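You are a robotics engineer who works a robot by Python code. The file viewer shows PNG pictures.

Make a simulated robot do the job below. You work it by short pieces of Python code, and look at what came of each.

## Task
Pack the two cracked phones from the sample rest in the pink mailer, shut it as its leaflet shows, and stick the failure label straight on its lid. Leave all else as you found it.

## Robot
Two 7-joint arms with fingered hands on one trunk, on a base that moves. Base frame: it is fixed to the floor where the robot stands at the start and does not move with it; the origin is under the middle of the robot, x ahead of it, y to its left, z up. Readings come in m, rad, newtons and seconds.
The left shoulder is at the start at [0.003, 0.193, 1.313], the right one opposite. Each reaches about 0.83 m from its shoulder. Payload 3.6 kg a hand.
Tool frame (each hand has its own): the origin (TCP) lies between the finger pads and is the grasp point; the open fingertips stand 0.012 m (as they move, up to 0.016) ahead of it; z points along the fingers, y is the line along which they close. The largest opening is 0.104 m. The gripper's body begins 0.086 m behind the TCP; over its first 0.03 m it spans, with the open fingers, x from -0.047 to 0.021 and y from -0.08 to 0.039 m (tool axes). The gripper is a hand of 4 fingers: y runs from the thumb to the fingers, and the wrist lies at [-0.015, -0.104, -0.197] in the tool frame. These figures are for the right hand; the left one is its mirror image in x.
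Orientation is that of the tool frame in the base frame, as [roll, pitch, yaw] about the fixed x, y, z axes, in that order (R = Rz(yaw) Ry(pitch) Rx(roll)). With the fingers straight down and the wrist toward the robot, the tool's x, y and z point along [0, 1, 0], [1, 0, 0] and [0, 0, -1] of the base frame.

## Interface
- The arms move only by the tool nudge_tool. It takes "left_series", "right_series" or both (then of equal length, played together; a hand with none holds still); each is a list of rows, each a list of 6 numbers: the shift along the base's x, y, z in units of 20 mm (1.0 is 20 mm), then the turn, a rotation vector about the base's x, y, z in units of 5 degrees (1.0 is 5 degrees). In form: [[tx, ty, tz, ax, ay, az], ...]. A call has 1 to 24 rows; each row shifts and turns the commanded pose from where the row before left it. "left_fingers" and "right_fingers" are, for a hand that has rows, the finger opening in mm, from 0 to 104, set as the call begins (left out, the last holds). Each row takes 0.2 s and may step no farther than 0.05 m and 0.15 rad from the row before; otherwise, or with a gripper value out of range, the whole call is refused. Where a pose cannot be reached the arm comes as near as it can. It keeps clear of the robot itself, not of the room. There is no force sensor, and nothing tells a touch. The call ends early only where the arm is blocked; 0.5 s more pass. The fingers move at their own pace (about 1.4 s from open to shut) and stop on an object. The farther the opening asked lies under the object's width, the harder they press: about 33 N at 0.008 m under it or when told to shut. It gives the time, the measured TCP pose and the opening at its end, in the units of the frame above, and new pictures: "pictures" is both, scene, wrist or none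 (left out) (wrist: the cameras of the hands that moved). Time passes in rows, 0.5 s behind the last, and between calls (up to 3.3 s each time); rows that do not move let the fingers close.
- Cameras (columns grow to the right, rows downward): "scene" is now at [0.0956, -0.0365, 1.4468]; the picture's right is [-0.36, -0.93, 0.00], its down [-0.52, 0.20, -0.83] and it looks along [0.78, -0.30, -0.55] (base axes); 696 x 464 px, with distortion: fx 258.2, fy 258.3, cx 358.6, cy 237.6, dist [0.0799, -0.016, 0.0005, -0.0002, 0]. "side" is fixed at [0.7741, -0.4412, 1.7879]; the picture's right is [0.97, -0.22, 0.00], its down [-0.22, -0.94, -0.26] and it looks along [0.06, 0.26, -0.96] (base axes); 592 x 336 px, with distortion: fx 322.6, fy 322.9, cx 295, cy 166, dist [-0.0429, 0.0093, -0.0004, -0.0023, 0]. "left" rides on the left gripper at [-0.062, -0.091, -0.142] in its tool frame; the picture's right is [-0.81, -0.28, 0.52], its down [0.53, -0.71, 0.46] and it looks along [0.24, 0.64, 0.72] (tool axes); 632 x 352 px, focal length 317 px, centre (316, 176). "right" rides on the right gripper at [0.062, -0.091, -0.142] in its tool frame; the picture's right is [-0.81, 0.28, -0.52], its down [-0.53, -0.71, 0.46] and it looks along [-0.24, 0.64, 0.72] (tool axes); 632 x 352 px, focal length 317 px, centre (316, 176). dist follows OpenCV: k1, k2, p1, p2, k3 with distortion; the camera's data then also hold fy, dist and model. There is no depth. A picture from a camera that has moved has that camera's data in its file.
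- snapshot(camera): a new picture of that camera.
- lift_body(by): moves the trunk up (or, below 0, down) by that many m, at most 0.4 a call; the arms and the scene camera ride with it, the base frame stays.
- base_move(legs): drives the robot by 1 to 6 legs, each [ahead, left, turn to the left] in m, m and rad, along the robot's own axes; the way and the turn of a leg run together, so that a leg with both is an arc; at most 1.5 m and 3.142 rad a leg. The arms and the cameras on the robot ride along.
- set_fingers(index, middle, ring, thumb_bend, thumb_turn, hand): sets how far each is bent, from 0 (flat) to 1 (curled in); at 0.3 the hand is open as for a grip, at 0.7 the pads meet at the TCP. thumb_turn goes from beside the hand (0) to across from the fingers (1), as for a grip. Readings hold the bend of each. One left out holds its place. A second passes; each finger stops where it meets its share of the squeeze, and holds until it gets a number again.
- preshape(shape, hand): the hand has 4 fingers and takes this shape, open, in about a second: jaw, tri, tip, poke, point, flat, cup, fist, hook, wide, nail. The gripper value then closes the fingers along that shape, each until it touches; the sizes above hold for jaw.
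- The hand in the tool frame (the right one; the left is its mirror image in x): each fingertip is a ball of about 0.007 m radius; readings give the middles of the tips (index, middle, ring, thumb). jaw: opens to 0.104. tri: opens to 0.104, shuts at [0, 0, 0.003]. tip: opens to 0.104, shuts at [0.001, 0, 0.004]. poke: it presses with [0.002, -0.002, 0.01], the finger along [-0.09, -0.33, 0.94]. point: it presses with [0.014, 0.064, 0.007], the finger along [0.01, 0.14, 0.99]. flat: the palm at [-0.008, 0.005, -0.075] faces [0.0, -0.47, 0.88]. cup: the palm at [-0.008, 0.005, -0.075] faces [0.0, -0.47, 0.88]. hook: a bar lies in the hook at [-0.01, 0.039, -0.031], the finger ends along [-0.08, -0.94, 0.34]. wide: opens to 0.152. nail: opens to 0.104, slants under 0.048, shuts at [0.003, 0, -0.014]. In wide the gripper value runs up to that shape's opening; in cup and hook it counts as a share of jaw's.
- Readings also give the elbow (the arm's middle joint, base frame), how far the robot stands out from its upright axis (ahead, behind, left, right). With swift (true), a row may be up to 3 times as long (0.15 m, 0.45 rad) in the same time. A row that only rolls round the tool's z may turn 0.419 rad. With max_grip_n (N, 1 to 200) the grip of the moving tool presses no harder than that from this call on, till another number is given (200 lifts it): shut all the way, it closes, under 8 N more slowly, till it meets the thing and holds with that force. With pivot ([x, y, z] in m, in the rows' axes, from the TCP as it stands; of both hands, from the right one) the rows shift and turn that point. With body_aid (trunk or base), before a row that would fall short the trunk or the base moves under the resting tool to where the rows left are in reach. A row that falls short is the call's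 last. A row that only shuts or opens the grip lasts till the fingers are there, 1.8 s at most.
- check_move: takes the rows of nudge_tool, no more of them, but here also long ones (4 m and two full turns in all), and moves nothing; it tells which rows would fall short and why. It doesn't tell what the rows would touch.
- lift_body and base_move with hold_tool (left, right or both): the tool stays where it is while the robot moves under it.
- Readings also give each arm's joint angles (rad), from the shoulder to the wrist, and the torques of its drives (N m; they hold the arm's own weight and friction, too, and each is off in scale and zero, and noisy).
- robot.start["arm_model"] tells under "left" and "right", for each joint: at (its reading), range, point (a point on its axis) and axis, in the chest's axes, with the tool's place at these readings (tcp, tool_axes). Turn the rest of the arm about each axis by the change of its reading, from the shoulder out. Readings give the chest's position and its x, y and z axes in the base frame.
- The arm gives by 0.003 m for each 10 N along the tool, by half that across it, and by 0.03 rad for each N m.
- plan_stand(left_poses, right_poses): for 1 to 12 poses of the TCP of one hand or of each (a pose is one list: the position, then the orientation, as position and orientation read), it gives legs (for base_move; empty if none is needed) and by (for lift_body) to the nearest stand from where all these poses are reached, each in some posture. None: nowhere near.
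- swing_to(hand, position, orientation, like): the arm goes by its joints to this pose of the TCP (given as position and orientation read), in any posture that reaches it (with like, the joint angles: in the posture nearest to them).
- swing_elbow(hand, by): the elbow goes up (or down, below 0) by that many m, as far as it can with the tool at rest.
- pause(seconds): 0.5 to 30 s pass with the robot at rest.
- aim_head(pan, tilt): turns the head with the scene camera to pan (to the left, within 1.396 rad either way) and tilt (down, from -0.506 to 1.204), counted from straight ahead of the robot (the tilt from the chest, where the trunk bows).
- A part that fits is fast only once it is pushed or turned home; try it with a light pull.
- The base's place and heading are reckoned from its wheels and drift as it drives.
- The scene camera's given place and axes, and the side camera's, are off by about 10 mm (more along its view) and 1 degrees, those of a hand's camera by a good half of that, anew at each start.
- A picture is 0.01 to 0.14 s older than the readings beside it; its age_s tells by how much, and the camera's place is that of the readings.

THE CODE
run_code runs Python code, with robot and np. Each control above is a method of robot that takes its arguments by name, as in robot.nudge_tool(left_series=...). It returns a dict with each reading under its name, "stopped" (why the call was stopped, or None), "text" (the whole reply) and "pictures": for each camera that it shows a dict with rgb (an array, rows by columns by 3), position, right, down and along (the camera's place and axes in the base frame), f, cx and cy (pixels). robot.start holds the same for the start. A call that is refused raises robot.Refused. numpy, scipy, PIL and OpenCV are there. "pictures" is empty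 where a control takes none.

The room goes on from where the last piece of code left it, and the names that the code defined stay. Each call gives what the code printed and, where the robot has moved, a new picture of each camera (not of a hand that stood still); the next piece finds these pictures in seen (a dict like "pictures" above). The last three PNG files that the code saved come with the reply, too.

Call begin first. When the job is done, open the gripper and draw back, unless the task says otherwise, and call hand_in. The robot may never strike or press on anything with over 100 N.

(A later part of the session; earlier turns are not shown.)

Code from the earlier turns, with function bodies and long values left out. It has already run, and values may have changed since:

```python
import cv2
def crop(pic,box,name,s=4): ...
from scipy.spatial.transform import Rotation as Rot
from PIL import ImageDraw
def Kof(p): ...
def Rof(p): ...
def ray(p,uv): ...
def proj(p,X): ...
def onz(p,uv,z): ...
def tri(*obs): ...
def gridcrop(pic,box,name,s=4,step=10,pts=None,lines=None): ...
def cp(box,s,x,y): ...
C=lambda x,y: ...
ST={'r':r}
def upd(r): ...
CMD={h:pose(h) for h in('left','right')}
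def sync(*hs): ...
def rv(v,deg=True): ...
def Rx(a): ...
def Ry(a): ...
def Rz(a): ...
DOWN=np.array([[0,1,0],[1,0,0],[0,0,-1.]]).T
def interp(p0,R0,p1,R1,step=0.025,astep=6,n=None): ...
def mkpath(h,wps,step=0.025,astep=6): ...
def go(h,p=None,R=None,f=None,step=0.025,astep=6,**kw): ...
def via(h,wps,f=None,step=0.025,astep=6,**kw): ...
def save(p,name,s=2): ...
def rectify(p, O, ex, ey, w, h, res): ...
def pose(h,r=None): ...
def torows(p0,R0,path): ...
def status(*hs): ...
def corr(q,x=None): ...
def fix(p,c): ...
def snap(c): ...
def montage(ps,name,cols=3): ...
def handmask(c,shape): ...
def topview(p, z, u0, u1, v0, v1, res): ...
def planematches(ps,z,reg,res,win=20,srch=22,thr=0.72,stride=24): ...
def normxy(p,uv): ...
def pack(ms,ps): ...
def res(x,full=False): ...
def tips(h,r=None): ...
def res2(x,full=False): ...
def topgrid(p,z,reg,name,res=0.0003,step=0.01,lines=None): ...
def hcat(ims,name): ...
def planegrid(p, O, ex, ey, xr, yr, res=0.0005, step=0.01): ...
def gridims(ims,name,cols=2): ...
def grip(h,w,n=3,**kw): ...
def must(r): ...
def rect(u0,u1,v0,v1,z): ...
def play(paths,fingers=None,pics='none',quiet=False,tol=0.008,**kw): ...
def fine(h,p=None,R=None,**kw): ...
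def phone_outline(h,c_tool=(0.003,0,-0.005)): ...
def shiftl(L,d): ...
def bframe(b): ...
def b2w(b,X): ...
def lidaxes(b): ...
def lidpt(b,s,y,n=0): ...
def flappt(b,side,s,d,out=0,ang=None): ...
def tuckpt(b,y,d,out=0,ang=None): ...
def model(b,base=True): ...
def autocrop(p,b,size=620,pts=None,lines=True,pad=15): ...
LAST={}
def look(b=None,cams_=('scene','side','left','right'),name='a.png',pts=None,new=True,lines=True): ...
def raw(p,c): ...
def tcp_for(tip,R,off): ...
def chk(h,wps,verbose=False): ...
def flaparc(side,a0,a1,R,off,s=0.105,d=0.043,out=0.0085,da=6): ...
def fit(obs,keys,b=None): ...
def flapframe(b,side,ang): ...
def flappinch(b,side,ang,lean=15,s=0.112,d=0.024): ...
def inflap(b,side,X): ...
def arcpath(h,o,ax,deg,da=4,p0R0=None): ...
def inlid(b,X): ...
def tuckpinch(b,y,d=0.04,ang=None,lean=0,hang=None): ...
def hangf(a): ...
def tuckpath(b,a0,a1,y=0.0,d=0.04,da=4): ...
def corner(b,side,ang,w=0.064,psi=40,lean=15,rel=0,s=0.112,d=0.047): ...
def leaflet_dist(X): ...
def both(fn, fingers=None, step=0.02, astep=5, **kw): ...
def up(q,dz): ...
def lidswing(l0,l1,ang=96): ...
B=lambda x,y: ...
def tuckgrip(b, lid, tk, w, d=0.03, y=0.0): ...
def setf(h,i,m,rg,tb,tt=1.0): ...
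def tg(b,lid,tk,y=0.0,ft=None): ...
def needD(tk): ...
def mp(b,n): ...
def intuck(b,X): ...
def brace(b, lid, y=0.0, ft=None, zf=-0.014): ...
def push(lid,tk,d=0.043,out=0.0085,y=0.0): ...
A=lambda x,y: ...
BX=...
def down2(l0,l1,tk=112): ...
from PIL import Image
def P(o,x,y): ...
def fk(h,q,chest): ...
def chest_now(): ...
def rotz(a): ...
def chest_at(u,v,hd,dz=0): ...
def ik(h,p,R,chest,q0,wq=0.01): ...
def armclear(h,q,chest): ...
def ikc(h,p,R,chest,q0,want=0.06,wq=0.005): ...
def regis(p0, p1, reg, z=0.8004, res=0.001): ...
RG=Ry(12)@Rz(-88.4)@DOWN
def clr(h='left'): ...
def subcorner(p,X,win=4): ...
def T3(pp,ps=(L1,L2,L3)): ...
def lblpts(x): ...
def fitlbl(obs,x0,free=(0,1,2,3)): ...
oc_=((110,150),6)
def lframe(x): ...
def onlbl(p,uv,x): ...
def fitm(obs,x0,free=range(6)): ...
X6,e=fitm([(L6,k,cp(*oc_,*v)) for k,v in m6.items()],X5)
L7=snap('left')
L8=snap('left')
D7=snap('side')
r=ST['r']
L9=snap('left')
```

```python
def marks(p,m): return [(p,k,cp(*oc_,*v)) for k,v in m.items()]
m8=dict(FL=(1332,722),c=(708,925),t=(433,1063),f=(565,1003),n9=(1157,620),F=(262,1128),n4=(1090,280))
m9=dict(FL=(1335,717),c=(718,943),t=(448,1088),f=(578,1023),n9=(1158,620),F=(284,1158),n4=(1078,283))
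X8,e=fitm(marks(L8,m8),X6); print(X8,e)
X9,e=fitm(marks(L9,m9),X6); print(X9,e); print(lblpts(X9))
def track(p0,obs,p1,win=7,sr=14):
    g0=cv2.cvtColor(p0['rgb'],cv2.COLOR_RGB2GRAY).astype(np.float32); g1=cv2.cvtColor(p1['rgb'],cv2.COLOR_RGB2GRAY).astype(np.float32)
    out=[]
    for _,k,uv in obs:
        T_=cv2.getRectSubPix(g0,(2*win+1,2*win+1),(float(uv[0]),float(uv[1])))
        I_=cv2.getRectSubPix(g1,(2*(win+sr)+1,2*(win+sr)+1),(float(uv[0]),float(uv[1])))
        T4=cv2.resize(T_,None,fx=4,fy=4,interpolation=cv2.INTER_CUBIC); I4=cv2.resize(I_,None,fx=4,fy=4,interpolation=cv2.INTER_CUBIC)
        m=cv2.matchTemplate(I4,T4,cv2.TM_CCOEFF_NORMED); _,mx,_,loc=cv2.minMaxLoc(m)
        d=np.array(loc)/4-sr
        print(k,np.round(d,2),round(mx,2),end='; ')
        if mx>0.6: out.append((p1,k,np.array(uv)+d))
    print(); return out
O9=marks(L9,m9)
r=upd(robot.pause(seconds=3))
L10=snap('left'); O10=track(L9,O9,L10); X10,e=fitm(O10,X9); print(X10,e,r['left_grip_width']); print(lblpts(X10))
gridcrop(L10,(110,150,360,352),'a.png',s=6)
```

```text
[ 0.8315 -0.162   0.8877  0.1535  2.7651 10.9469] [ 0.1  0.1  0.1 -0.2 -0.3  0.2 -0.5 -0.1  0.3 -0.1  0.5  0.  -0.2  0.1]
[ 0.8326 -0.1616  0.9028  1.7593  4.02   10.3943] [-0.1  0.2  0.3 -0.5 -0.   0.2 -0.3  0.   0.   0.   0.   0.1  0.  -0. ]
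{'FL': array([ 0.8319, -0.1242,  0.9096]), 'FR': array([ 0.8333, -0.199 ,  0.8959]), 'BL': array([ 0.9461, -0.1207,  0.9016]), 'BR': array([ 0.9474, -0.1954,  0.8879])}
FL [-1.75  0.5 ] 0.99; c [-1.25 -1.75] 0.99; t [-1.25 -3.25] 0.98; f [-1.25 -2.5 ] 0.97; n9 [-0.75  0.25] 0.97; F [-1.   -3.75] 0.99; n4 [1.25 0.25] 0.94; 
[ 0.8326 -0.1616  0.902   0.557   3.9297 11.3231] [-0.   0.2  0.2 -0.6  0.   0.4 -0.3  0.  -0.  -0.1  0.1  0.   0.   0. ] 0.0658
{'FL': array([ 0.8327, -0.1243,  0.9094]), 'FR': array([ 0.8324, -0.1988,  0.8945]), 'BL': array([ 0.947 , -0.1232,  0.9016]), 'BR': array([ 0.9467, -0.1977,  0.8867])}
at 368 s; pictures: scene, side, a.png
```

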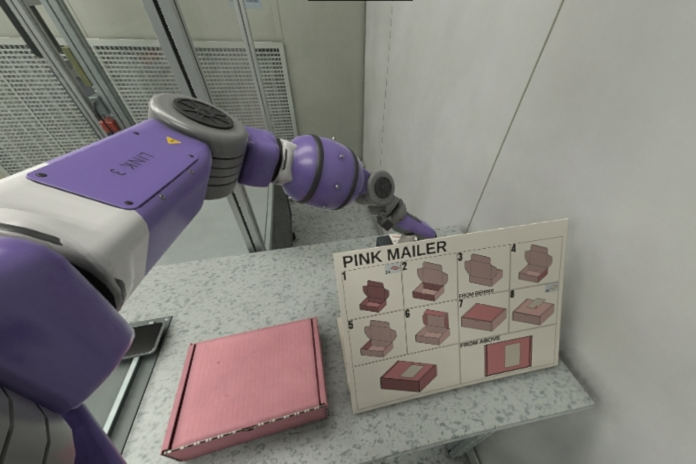

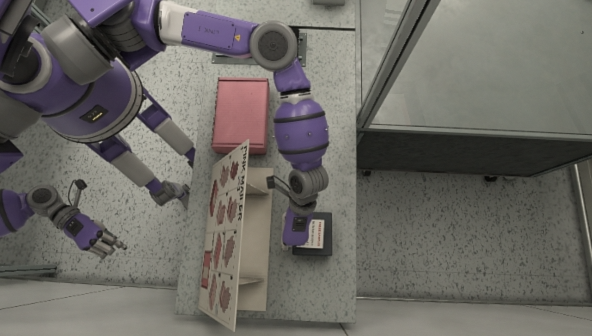

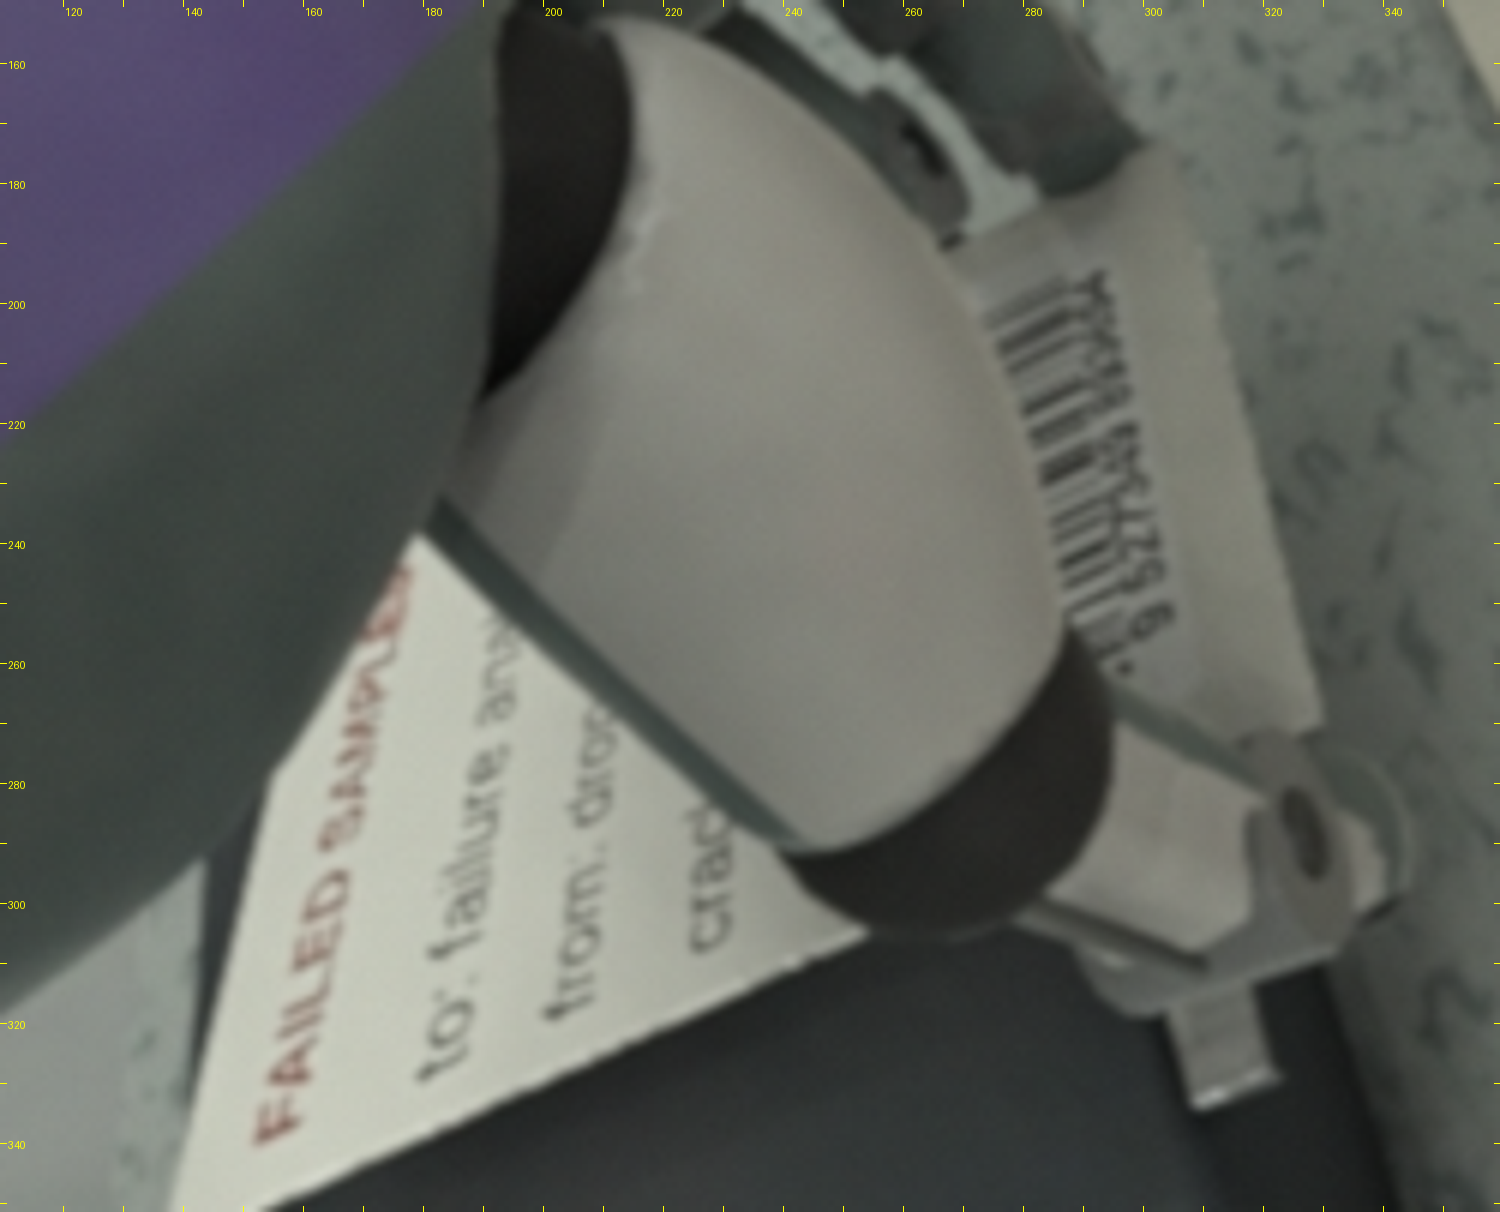

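```python
def inhand(x,p=None):
    o,Rr=lframe(x); pp,RR=pose('left')
    return RR.T@(o-pp), RR.T@Rr
for i in range(5):
    r=upd(robot.pause(seconds=1.5))
    L_=snap('left'); O_=track(L9,O9,L_); X_,e=fitm(O_,X9); print(np.round(X_,4),r['left_grip_width'],r['left_fingertips'][0],r['left_fingertips'][3])
```

```text
FL [-1.25  0.25] 0.99; c [-0.75 -1.75] 0.98; t [-0.5  -2.75] 0.98; f [-0.75 -2.25] 0.98; n9 [-0.25 -0.25] 0.99; F [-0.5  -3.25] 0.99; n4 [1.25 0.25] 0.95; 
[ 0.8325 -0.1618  0.9019  0.8181  3.9554 11.2847] 0.0655 [0.0002, 0.0416, 0.0041] [0.0001, -0.0366, 0.0039]
FL [-1.25  0.25] 0.99; c [-0.75 -1.75] 0.98; t [-0.5  -2.75] 0.98; f [-0.75 -2.25] 0.98; n9 [-0.25 -0.25] 0.99; F [-0.5  -3.25] 0.99; n4 [1.25 0.25] 0.95; 
[ 0.8325 -0.1618  0.9019  0.8181  3.9554 11.2847] 0.0655 [0.0002, 0.0416, 0.0041] [0.0001, -0.0366, 0.0039]
FL [-0.75 -0.25] 0.99; c [ 0.25 -1.25] 0.99; t [ 0.5  -1.75] 0.98; f [ 0.25 -1.5 ] 0.98; n9 [ 0.25 -0.25] 0.97; F [ 0.75 -2.  ] 0.99; n4 [1.5 0.5] 0.95; 
[ 0.8323 -0.1618  0.9019  1.2125  4.3124 11.5775] 0.0655 [0.0002, 0.0416, 0.0041] [0.0001, -0.0366, 0.0039]
FL [-0.75 -0.25] 0.99; c [ 0. -1.] 0.99; t [ 0.5  -1.75] 0.99; f [ 0.25 -1.5 ] 0.98; n9 [ 0.25 -0.25] 0.97; F [ 0.75 -2.  ] 0.99; n4 [1.5 0.5] 0.95; 
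[ 0.8323 -0.1617  0.9021  1.1753  4.4029 11.6213] 0.0655 [0.0002, 0.0416, 0.0041] [0.0001, -0.0366, 0.0039]
FL [-0.75  0.  ] 0.99; c [ 0. -1.] 0.99; t [ 0.5  -1.75] 0.98; f [ 0.25 -1.5 ] 0.98; n9 [ 0.25 -0.25] 0.97; F [ 0.75 -2.  ] 0.99; n4 [1.5 0.5] 0.95; 
[ 0.8323 -0.1617  0.9021  1.1258  4.4    11.5224] 0.0655 [0.0002, 0.0416, 0.0041] [0.0001, -0.0366, 0.0039]
at 375 s; pictures: scene, side
```

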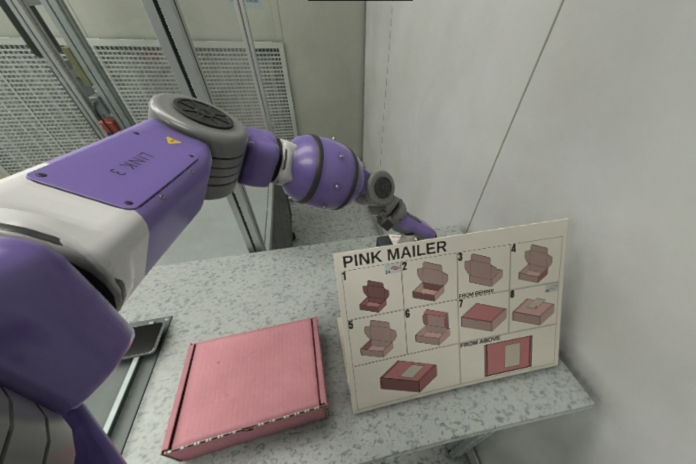

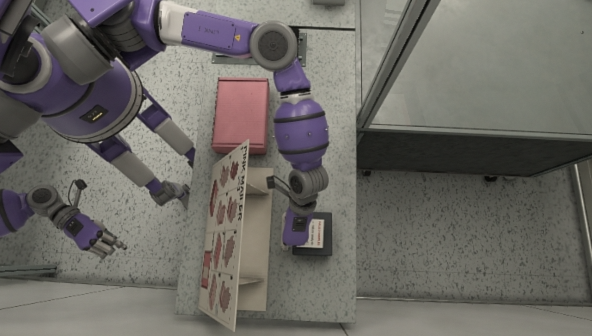

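```python
RGp=Ry(12)@Rz(-89)@DOWN
full=[(np.array([0.85,-0.16,0.93]),RG),(np.array([0.85,-0.08,0.945]),RG),(np.array([0.84,0.10,0.94]),RG),(np.array([0.80,0.18,0.93]),RGp),(np.array([0.635,0.18,0.92]),RGp),(np.array([0.635,0.18,0.878]),RGp)]
print(chk('left',full,True))
must(via('left',full[:2],step=0.008)); print(clr())
L_=snap('left'); O_=track(L9,O9,L_); X_,e=fitm(O_,np.r_[pose('left')[0]+[-0.01,0,0.01],1,4,11]); print(np.round(X_,4),e,ST['r']['left_grip_width'])
```

```text
left hand would fall short: row 5 (row 5: joint 4 at its end (1 is at the shoulder); short by 0.004 m and 0.0 rad; another posture of the arm reaches the last pose; with body_aid the robot looks for a place from which the rows are in reach)
left fingertips at the last pose, as now bent (base frame): [[0.649, -0.03, 0.874], [0.68, 0.008, 0.93], [0.697, 0.006, 0.935], [0.668, 0.046, 0.875]]
False
left p [ 0.8507 -0.0797  0.9464] err mm [0.7 0.3 1.4] deg [ 0.  -0.2  0.3] w 0.0655 elb [0.808 0.273 1.252] q [ 2.05  1.04 -2.09  1.6   2.15 -0.62 -0.5 ]
[0.246 0.199 0.142 0.112 0.133 0.231 0.228 0.058 0.112]
FL [-1.25  0.  ] 0.86; c [-0.25 -1.  ] 0.98; t [ 0.25 -1.75] 0.97; f [ 0.  -1.5] 0.98; n9 [-0.25  0.  ] 0.99; F [ 0.75 -2.25] 0.99; n4 [1.5 0.5] 0.93; 
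[ 0.8419 -0.0816  0.9564  0.9209  4.6182 11.6826] [-0.   0.2  0.2 -0.6 -0.   0.2 -0.3  0.1 -0.   0.   0.1  0.2  0.  -0. ] 0.0655
at 379 s; pictures: scene, left, side
```

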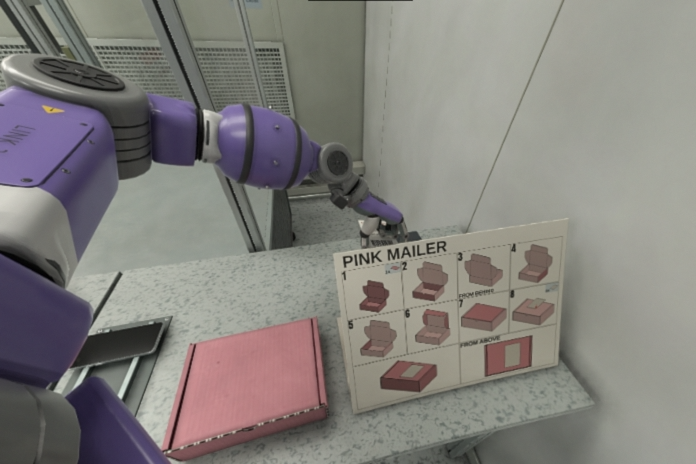

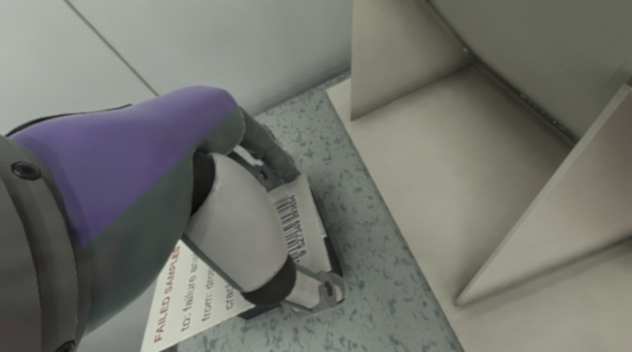

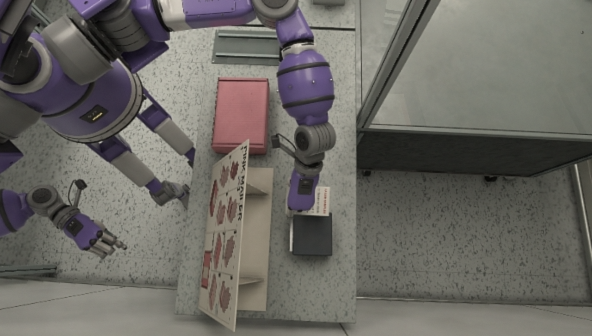

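```python
def lblnow(show=True):
    global L_,X_
    L_=snap('left'); O_=track(L9,O9,L_,sr=18)
    pp,RR=pose('left'); o=pp+RR@IH[0]; Rr=RR@IH[1]
    e_=Rot.from_matrix(Rr).as_euler('ZYX',degrees=True)
    X_,e=fitm(O_,np.r_[o,e_]); print('label',np.round(X_,4),'res',np.abs(e).max(),'w',ST['r']['left_grip_width'])
    return X_
IH=inhand(X_)
must(via('left',full[2:4],step=0.01)); print(clr()); lblnow()
hd=ST['r']['robot x, y, heading'][2]+np.radians(15)
d=rotz(-hd)@np.array([-0.12,0.03,0]); print(d)
r=upd(robot.base_move(legs=[[float(d[0]),float(d[1]),0]],hold_tool='left')); sync()
print(r['stopped'],r['robot x, y, heading']); status(); lblnow()
print(chk('left',full[4:],True))
```

```text
left p [0.8002 0.1778 0.9295] err mm [ 0.2 -2.2 -0.5] deg [ 0.1 -0.3  0.3] w 0.0655 elb [0.666 0.483 1.22 ] q [ 2.01  1.88 -2.01  1.99  2.05 -0.89 -0.88]
[0.418 0.367 0.301 0.256 0.234 0.328 0.368 0.212 0.195]
FL [-12.75  17.5 ] 0.64; c [-0.25 -1.  ] 0.98; t [ 0.5  -1.75] 0.98; f [ 0.   -1.25] 0.98; n9 [-0.25  0.  ] 0.96; F [ 1. -2.] 1.0; n4 [1.5 0.5] 0.93; 
label [ 0.7923  0.182   0.9444 -3.9369  8.6629  8.5884] res 6.7 w 0.0655
[-0.1059 -0.0639  0.    ]
None [0.241, 0.0903, -1.051]
left p [0.8013 0.1787 0.9297] err mm [0. 0. 0.] deg [0. 0. 0.] w 0.0655 elb [0.631 0.435 1.227] q [ 2.    1.52 -2.02  1.45  2.35 -0.98 -1.12]
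right p [ 0.2938 -0.1965  0.9106] err mm [0. 0. 0.] deg [0. 0. 0.] w 0.0 elb [-0.116 -0.206  1.12 ] q [-0.05  1.26 -0.91  2.42 -1.41 -1.05  1.98]
FL [-12.75  17.5 ] 0.65; c [ 0. -1.] 0.98; t [ 0.5 -1.5] 0.98; f [ 0.   -1.25] 0.98; n9 [-0.25  0.  ] 0.96; F [ 1.25 -2.  ] 0.99; n4 [1.5 0.5] 0.92; 
label [ 0.7928  0.1819  0.9452 -3.9888  8.9775  8.6649] res 6.7 w 0.0655
every row is in reach
left fingertips at the last pose, as now bent (base frame): [[0.649, -0.031, 0.874], [0.68, 0.007, 0.93], [0.697, 0.004, 0.935], [0.668, 0.045, 0.875]]
True
at 388 s; pictures: scene, right, left, side
```

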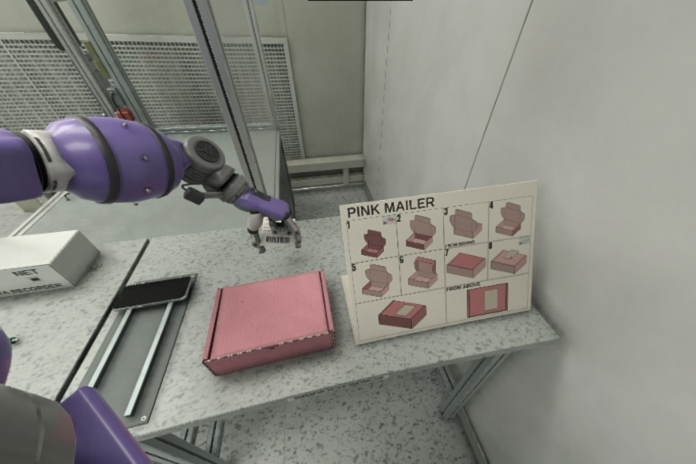

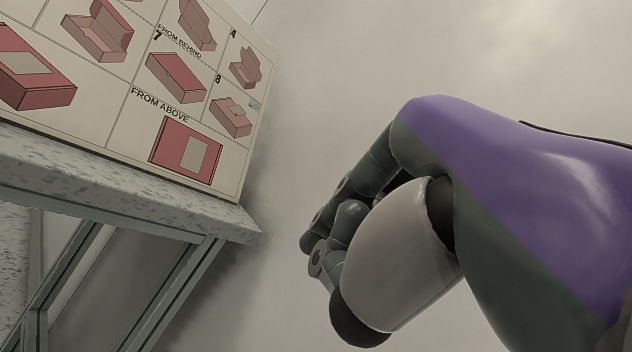

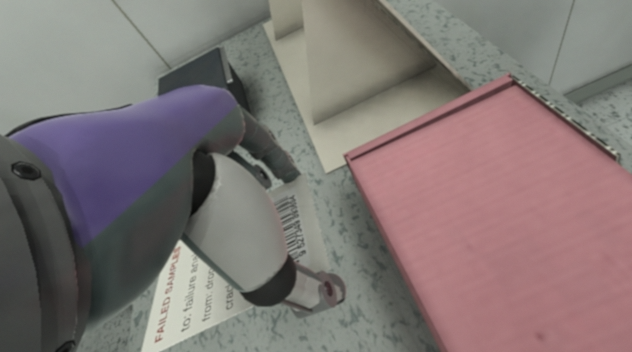

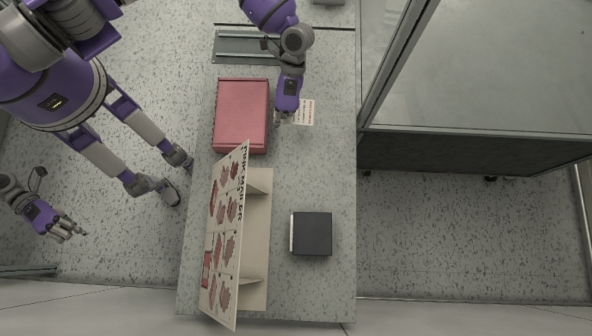

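```python
O9b=[o for o in O9 if o[1]!='FL']
def lblnow():
    global L_,X_
    L_=snap('left'); O_=track(L9,O9b,L_,sr=18)
    pp,RR=pose('left'); o=pp+RR@IH[0]; Rr=RR@IH[1]
    e_=Rot.from_matrix(Rr).as_euler('ZYX',degrees=True)
    X_,e=fitm(O_,np.r_[o,e_]); print('label',np.round(X_,4),'res',np.abs(e).max(),'w',ST['r']['left_grip_width'])
    return X_
must(via('left',[(np.array([0.638,0.182,0.915]),RGp)],step=0.01)); print(clr()); lblnow()
wr_=[(np.array([0.42,-0.08,0.93]),Rz(0)@Ry(-45)@DOWN),(np.array([0.53,0.07,0.92]),Rz(10)@Ry(-50)@DOWN)]
ok=chk('right',wr_,True)
if ok: must(via('right',wr_))
r=upd(robot.aim_head(pan=0.8,tilt=0.85))
look()
```

```text
left p [0.6377 0.182  0.9147] err mm [-0.3 -0.  -0.3] deg [-0.3 -0.  -0.2] w 0.0654 elb [0.556 0.509 1.225] q [ 1.92  1.86 -2.04  2.14  1.95 -0.72 -0.76]
[0.473 0.413 0.333 0.272 0.217 0.41  0.436 0.243 0.181]
c [ 0.   -0.75] 0.98; t [ 0.75 -1.5 ] 0.97; f [ 0.25 -1.25] 0.98; n9 [-0.5  0. ] 0.98; F [ 1.5  -1.75] 0.99; n4 [1.5 0.5] 0.92; 
label [ 0.6289  0.1803  0.9237 -0.1488  5.0647 11.2116] res 0.5 w 0.0654
every row is in reach
right fingertips at the last pose, as now bent (base frame): [[0.533, -0.066, 0.919], [0.49, -0.074, 0.947], [0.481, -0.089, 0.95], [0.496, -0.059, 0.943]]
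right p [0.5283 0.0715 0.9193] err mm [-1.7  1.5 -0.7] deg [-0.2 -0.1  0.1] w 0.0 elb [ 0.081 -0.145  0.949] q [ 0.57  0.44 -1.36  2.13 -0.87 -0.5   1.13]
at 397 s; pictures: scene, right, left, side, a.png
```

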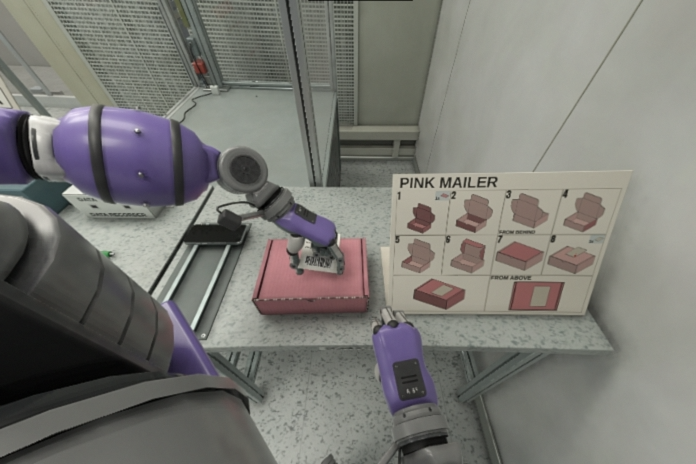

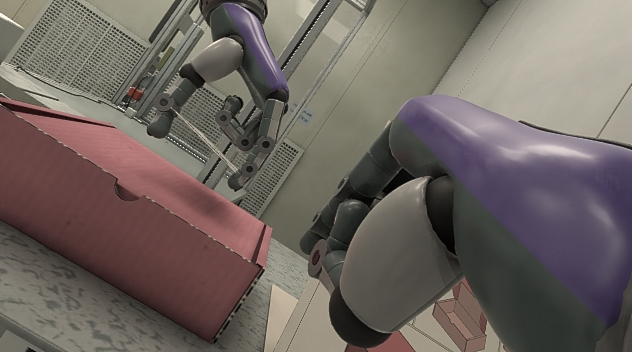

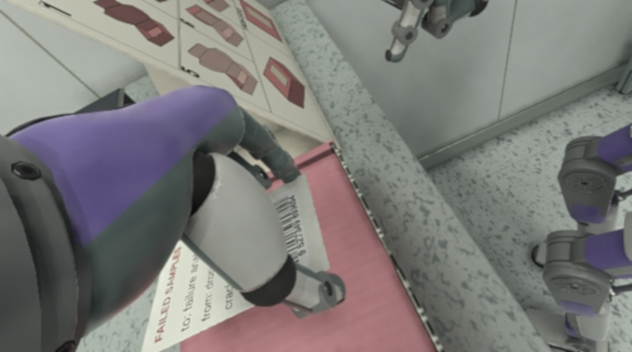

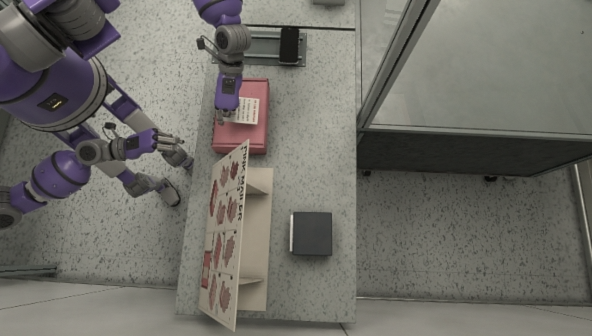

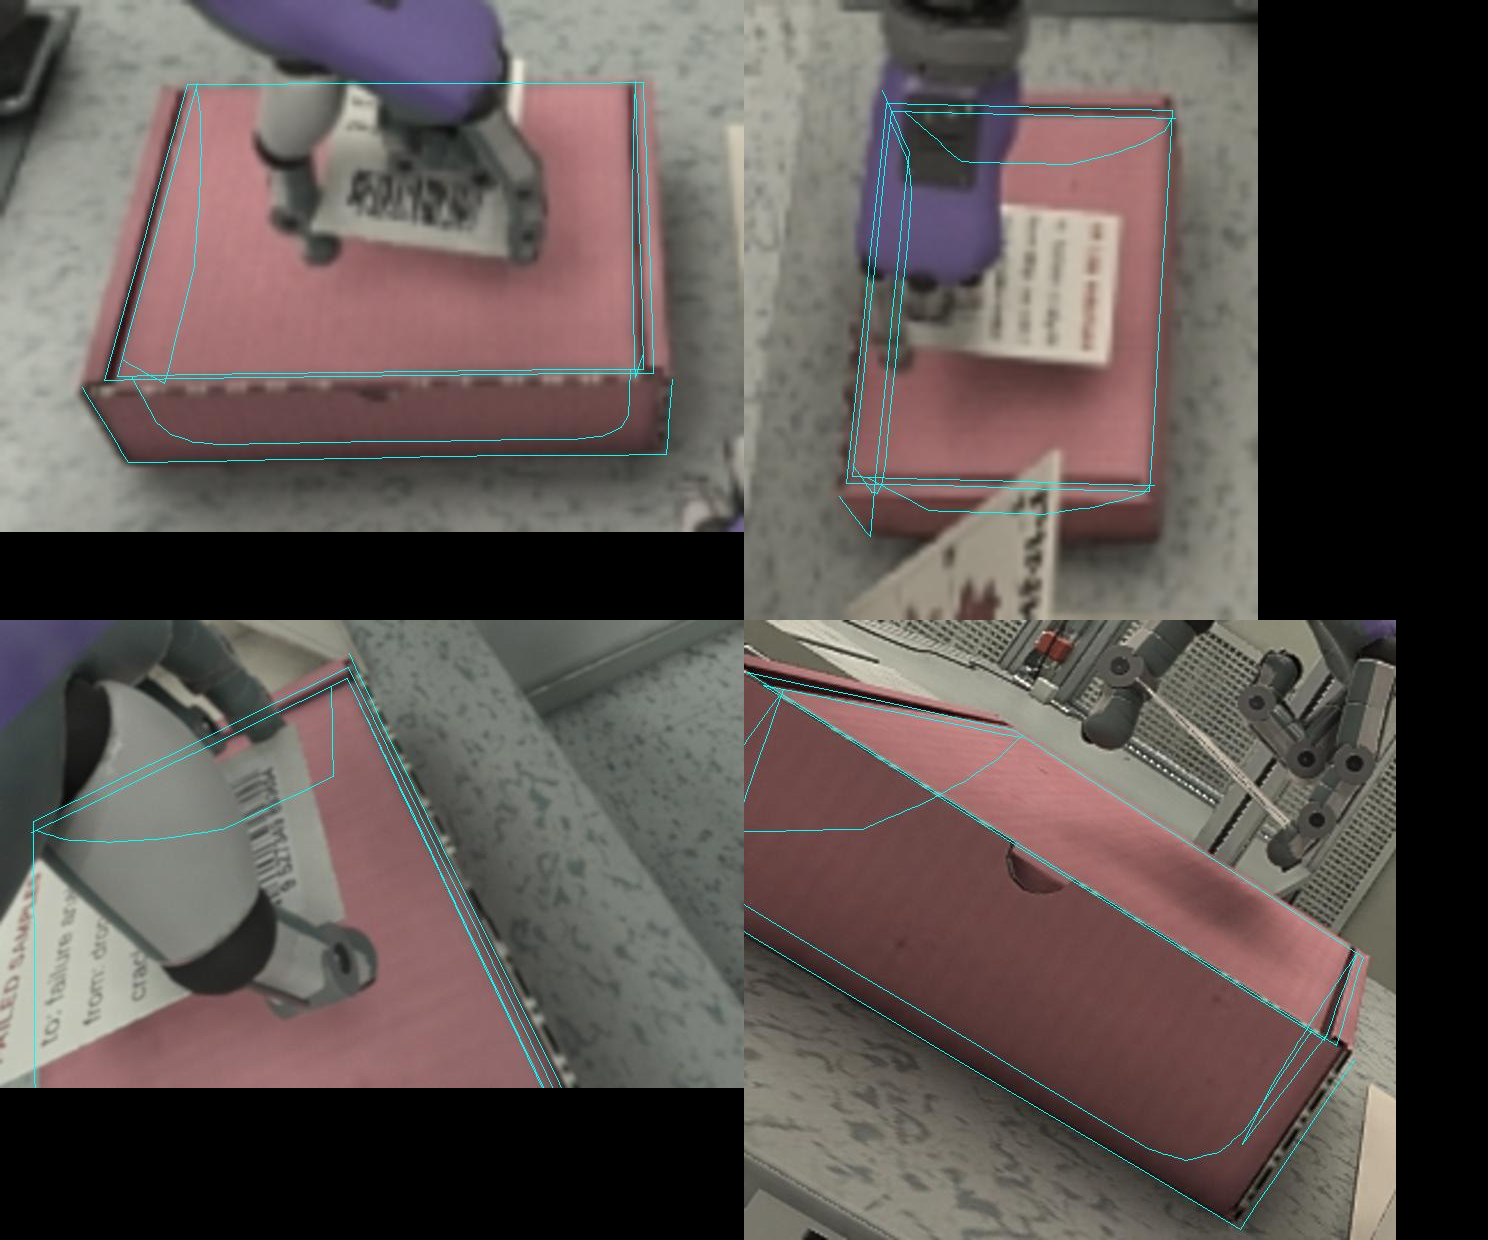

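```python
Lq=LAST['left']; Sq=LAST['scene']
topgrid(Lq,0.8675,(0.58,0.78,0.06,0.30),'a.png',res=0.00025)
topgrid(Sq,0.8675,(0.58,0.78,0.06,0.34),'b.png',res=0.00025)
```

```text
at 397 s; pictures: a.png, b.png
```

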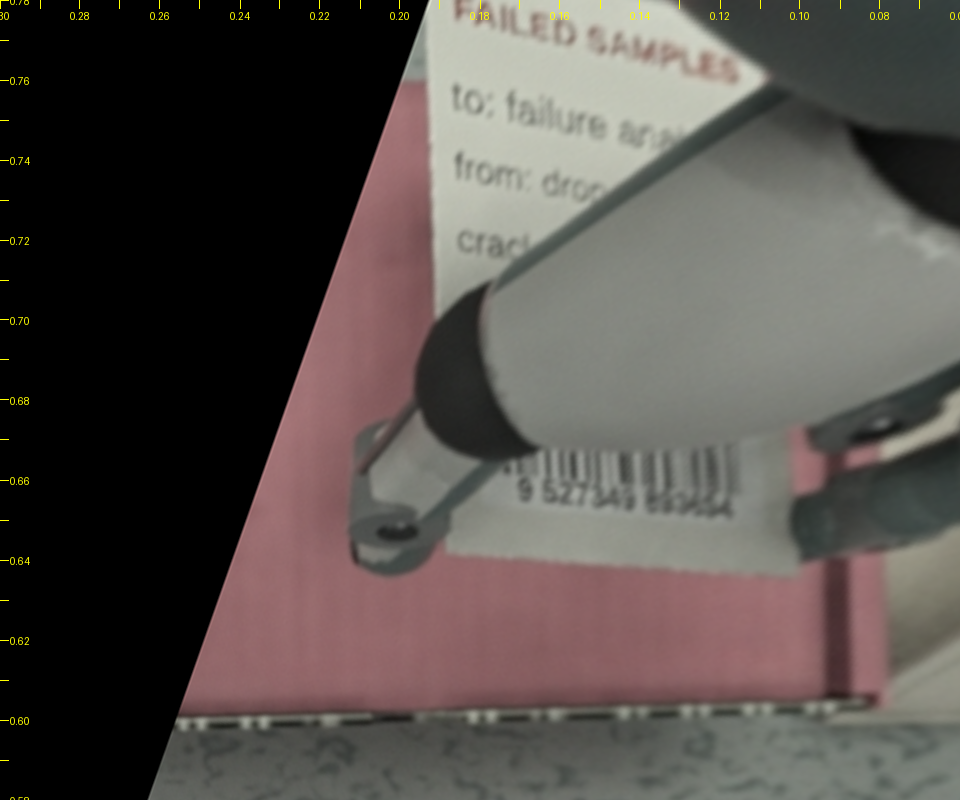

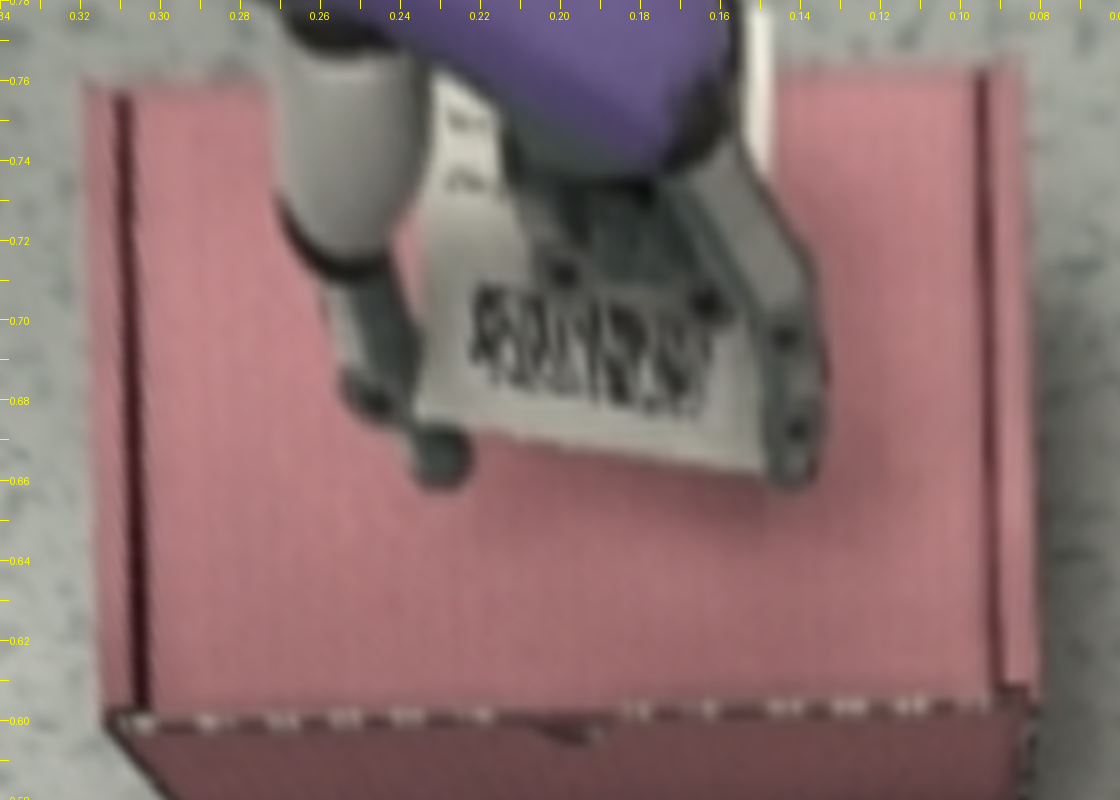

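```python
BX.update(u=0.7605,v=0.2008,yaw=1.4)
TGT=np.array([0.6233,0.1772,0.866,1.4,-0.8,0]); TP_=lblpts(TGT); print(TP_)
def aimlabel(yaw,pitch,dz):
    x=X_.copy(); pp,RR=pose('left'); cp0,cR=CMD['left']
    Rn=Rz(yaw)@Ry(pitch)@Rx(x[5]); dR=Rn@lframe(x)[1].T
    br=lblpts(x)['BR']; tg=TP_['BR']+[0,0,dz]
    pn=tg+dR@(pp-br)
    return pn, dR@cR
pn,Rn=aimlabel(1.0,7.5,0.009); print(pn,Rot.from_matrix(Rn@DOWN.T).as_euler('zyx',degrees=True))
must(via('left',[(pn,Rn)],step=0.006,astep=1.5)); lblnow(); print(lblpts(X_)); print(tips('left')[[0,3]])
def lv(name='a.png'):
    global LAST
    ims=[]
    LAST={c:snap(c) for c in ('scene','side','left','right')}
    pts=np.array([TP_[k] for k in ('FL','FR','BR','BL','FL')])
    for c in ('scene','side','left','right'):
        p=LAST[c]; uv=proj(p,np.r_[pts,pts+[0,0,0.03]]); H_,W_=p['rgb'].shape[:2]
        lo=uv.min(0); hi=uv.max(0); m=(hi-lo).max()*0.35
        b=(int(max(0,lo[0]-m)),int(max(0,lo[1]-m)),int(min(W_,hi[0]+m)),int(min(H_,hi[1]+m)))
        s=min(740/(b[2]-b[0]),620/(b[3]-b[1]))
        im=Image.fromarray(p['rgb']).crop(b); im=im.resize((int(im.width*s),int(im.height*s)),Image.BICUBIC)
        d=ImageDraw.Draw(im); q=(proj(p,pts)+0.5-np.array(b[:2]))*s
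        d.line([tuple(x) for x in q],fill=(0,255,255),width=1); ims.append(im)
    M=Image.new('RGB',(1484,1244))
    for i,im in enumerate(ims): M.paste(im,((i%2)*744,(i//2)*624))
    M.save(name)
lv()
```

```text
{'FL': array([0.6224, 0.2152, 0.866 ]), 'FR': array([0.6242, 0.1392, 0.866 ]), 'BL': array([0.7368, 0.218 , 0.8676]), 'BR': array([0.7387, 0.142 , 0.8676])}
[0.6342 0.1794 0.8898] [-87.8139  14.4325  -0.2893]
left p [0.6342 0.1797 0.8895] err mm [-0.   0.3 -0.3] deg [-0.2 -0.2 -0.1] w 0.0654 elb [0.567 0.502 1.226] q [ 1.9   1.8  -2.11  2.09  2.   -0.65 -0.81]
c [-0.75 -1.  ] 0.97; t [ 0.25 -1.75] 0.97; f [-0.25 -1.5 ] 0.96; n9 [-1.   -0.25] 0.97; F [ 1. -2.] 0.99; n4 [1.5 0.5] 0.94; 
label [ 0.6258  0.1778  0.9013  1.0594  7.6081 11.617 ] res 0.5 w 0.0654
{'FL': array([0.6261, 0.215 , 0.9088]), 'FR': array([0.6255, 0.1405, 0.8937]), 'BL': array([0.7396, 0.2171, 0.8937]), 'BR': array([0.739 , 0.1426, 0.8785])}
[[0.6349 0.1381 0.8855]
 [0.632  0.2162 0.8857]]
at 398 s; pictures: scene, left, side, a.png
```

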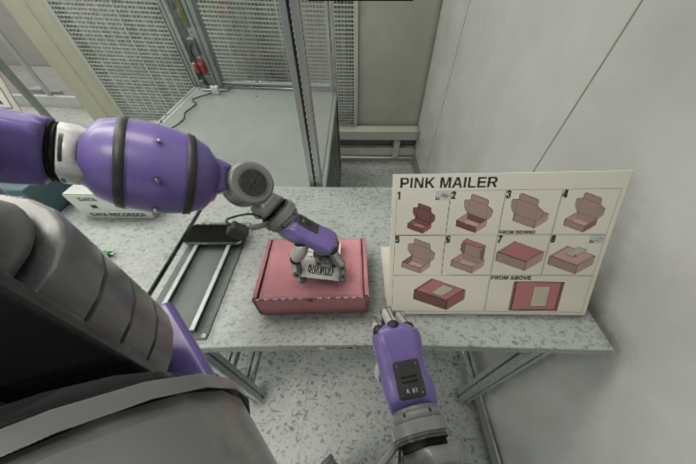

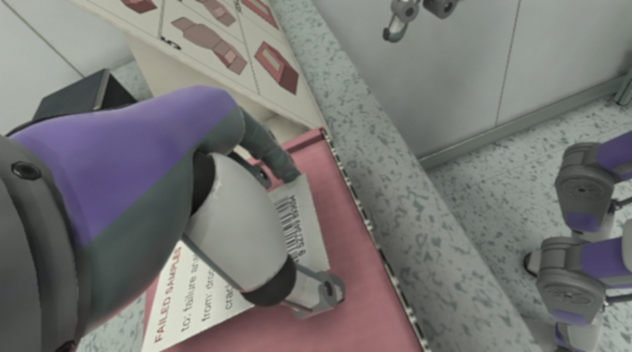

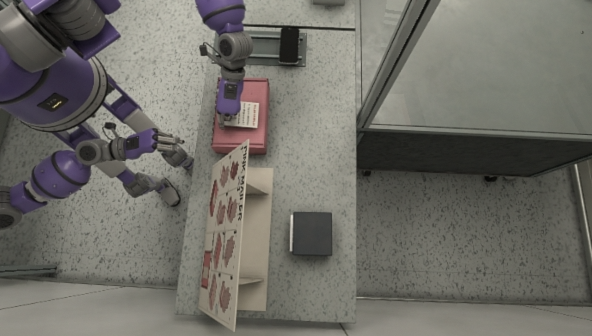

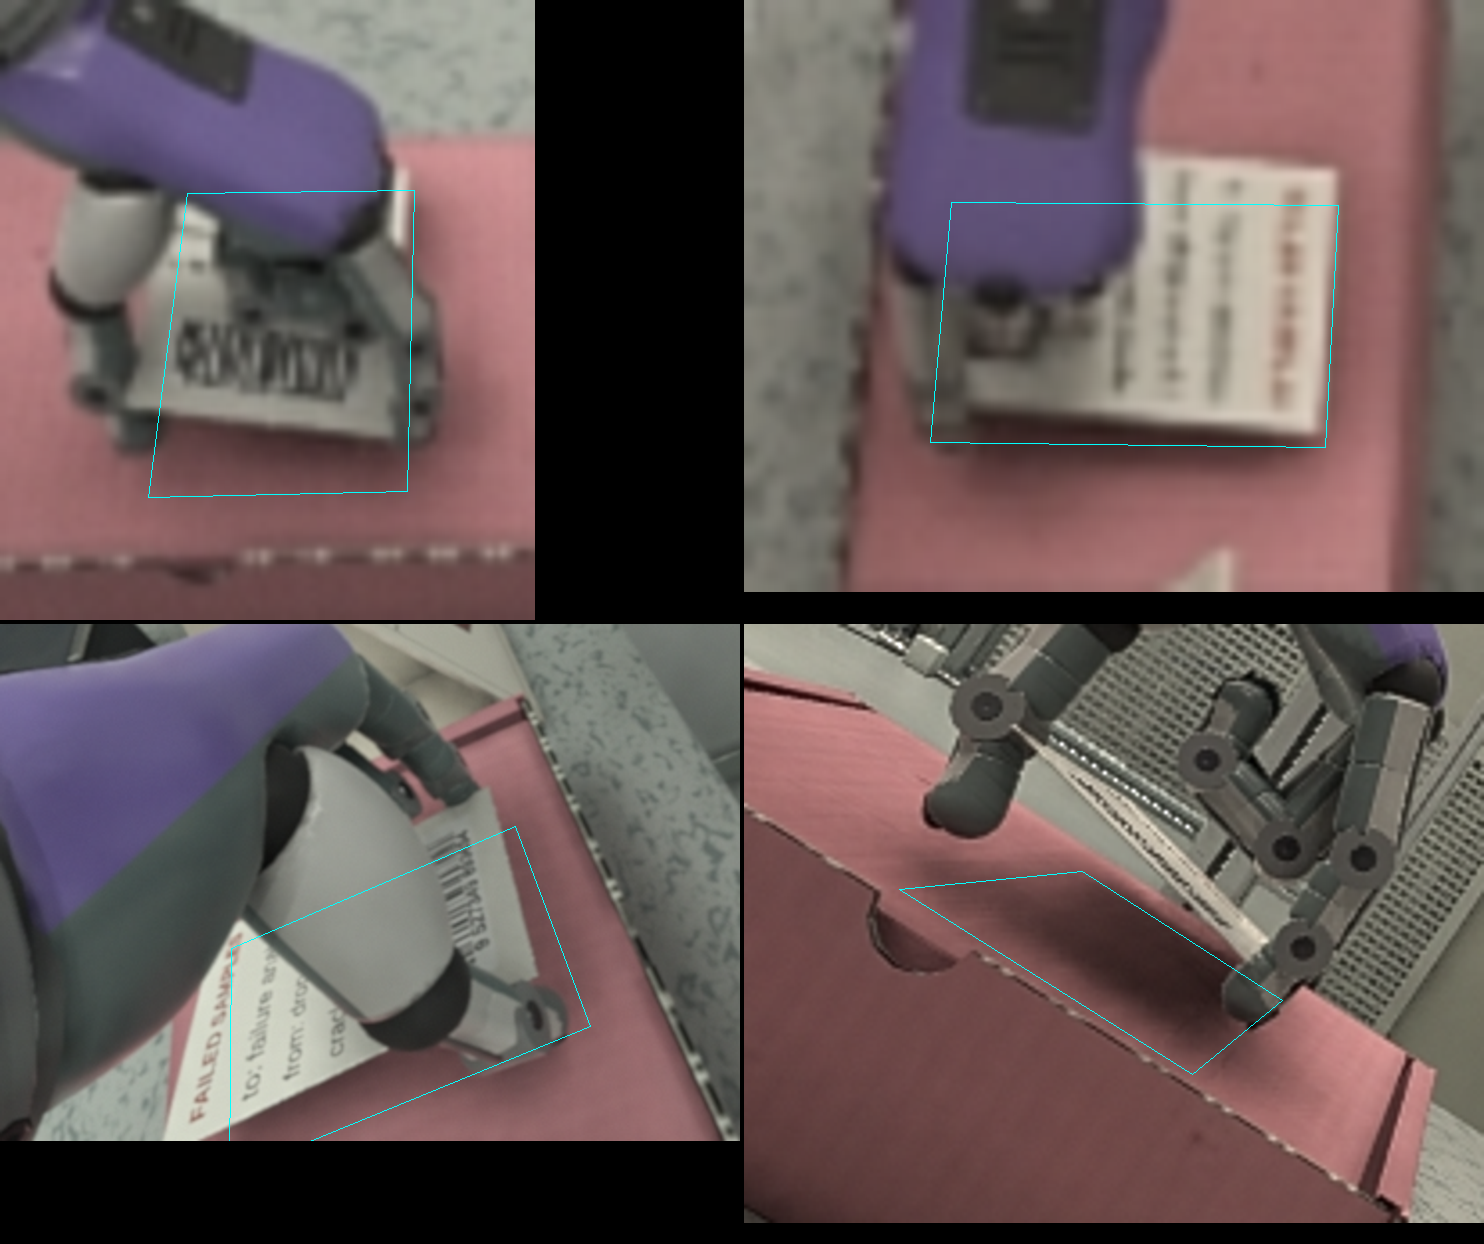

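```python
p,R=CMD['left']
must(via('left',[(p+[0,-0.0003,-0.0112],R)],step=0.003)); lblnow(); print(lblpts(X_)); print(tips('left')[[0,3]])
lv()
```

```text
left p [0.636  0.179  0.8792] err mm [ 1.8 -0.1  0.6] deg [-0.2 -0.2 -0.1] w 0.0656 elb [0.572 0.496 1.224] q [ 1.89  1.78 -2.14  2.07  2.03 -0.61 -0.84]
c [-1.75 -2.  ] 0.96; t [-2.   -2.75] 0.97; f [-2.  -2.5] 0.98; n9 [-0.75 -0.5 ] 0.97; F [-2.   -3.25] 0.99; n4 [1.5  0.25] 0.95; 
label [ 0.6265  0.1772  0.8907  0.894   6.2763 11.5143] res 0.4 w 0.0656
{'FL': array([0.6268, 0.2145, 0.8983]), 'FR': array([0.6263, 0.14  , 0.8832]), 'BL': array([0.7406, 0.2162, 0.8857]), 'BR': array([0.7401, 0.1418, 0.8707])}
[[0.6367 0.1374 0.8752]
 [0.6339 0.2156 0.8754]]
at 399 s; pictures: scene, left, side, a.png
```

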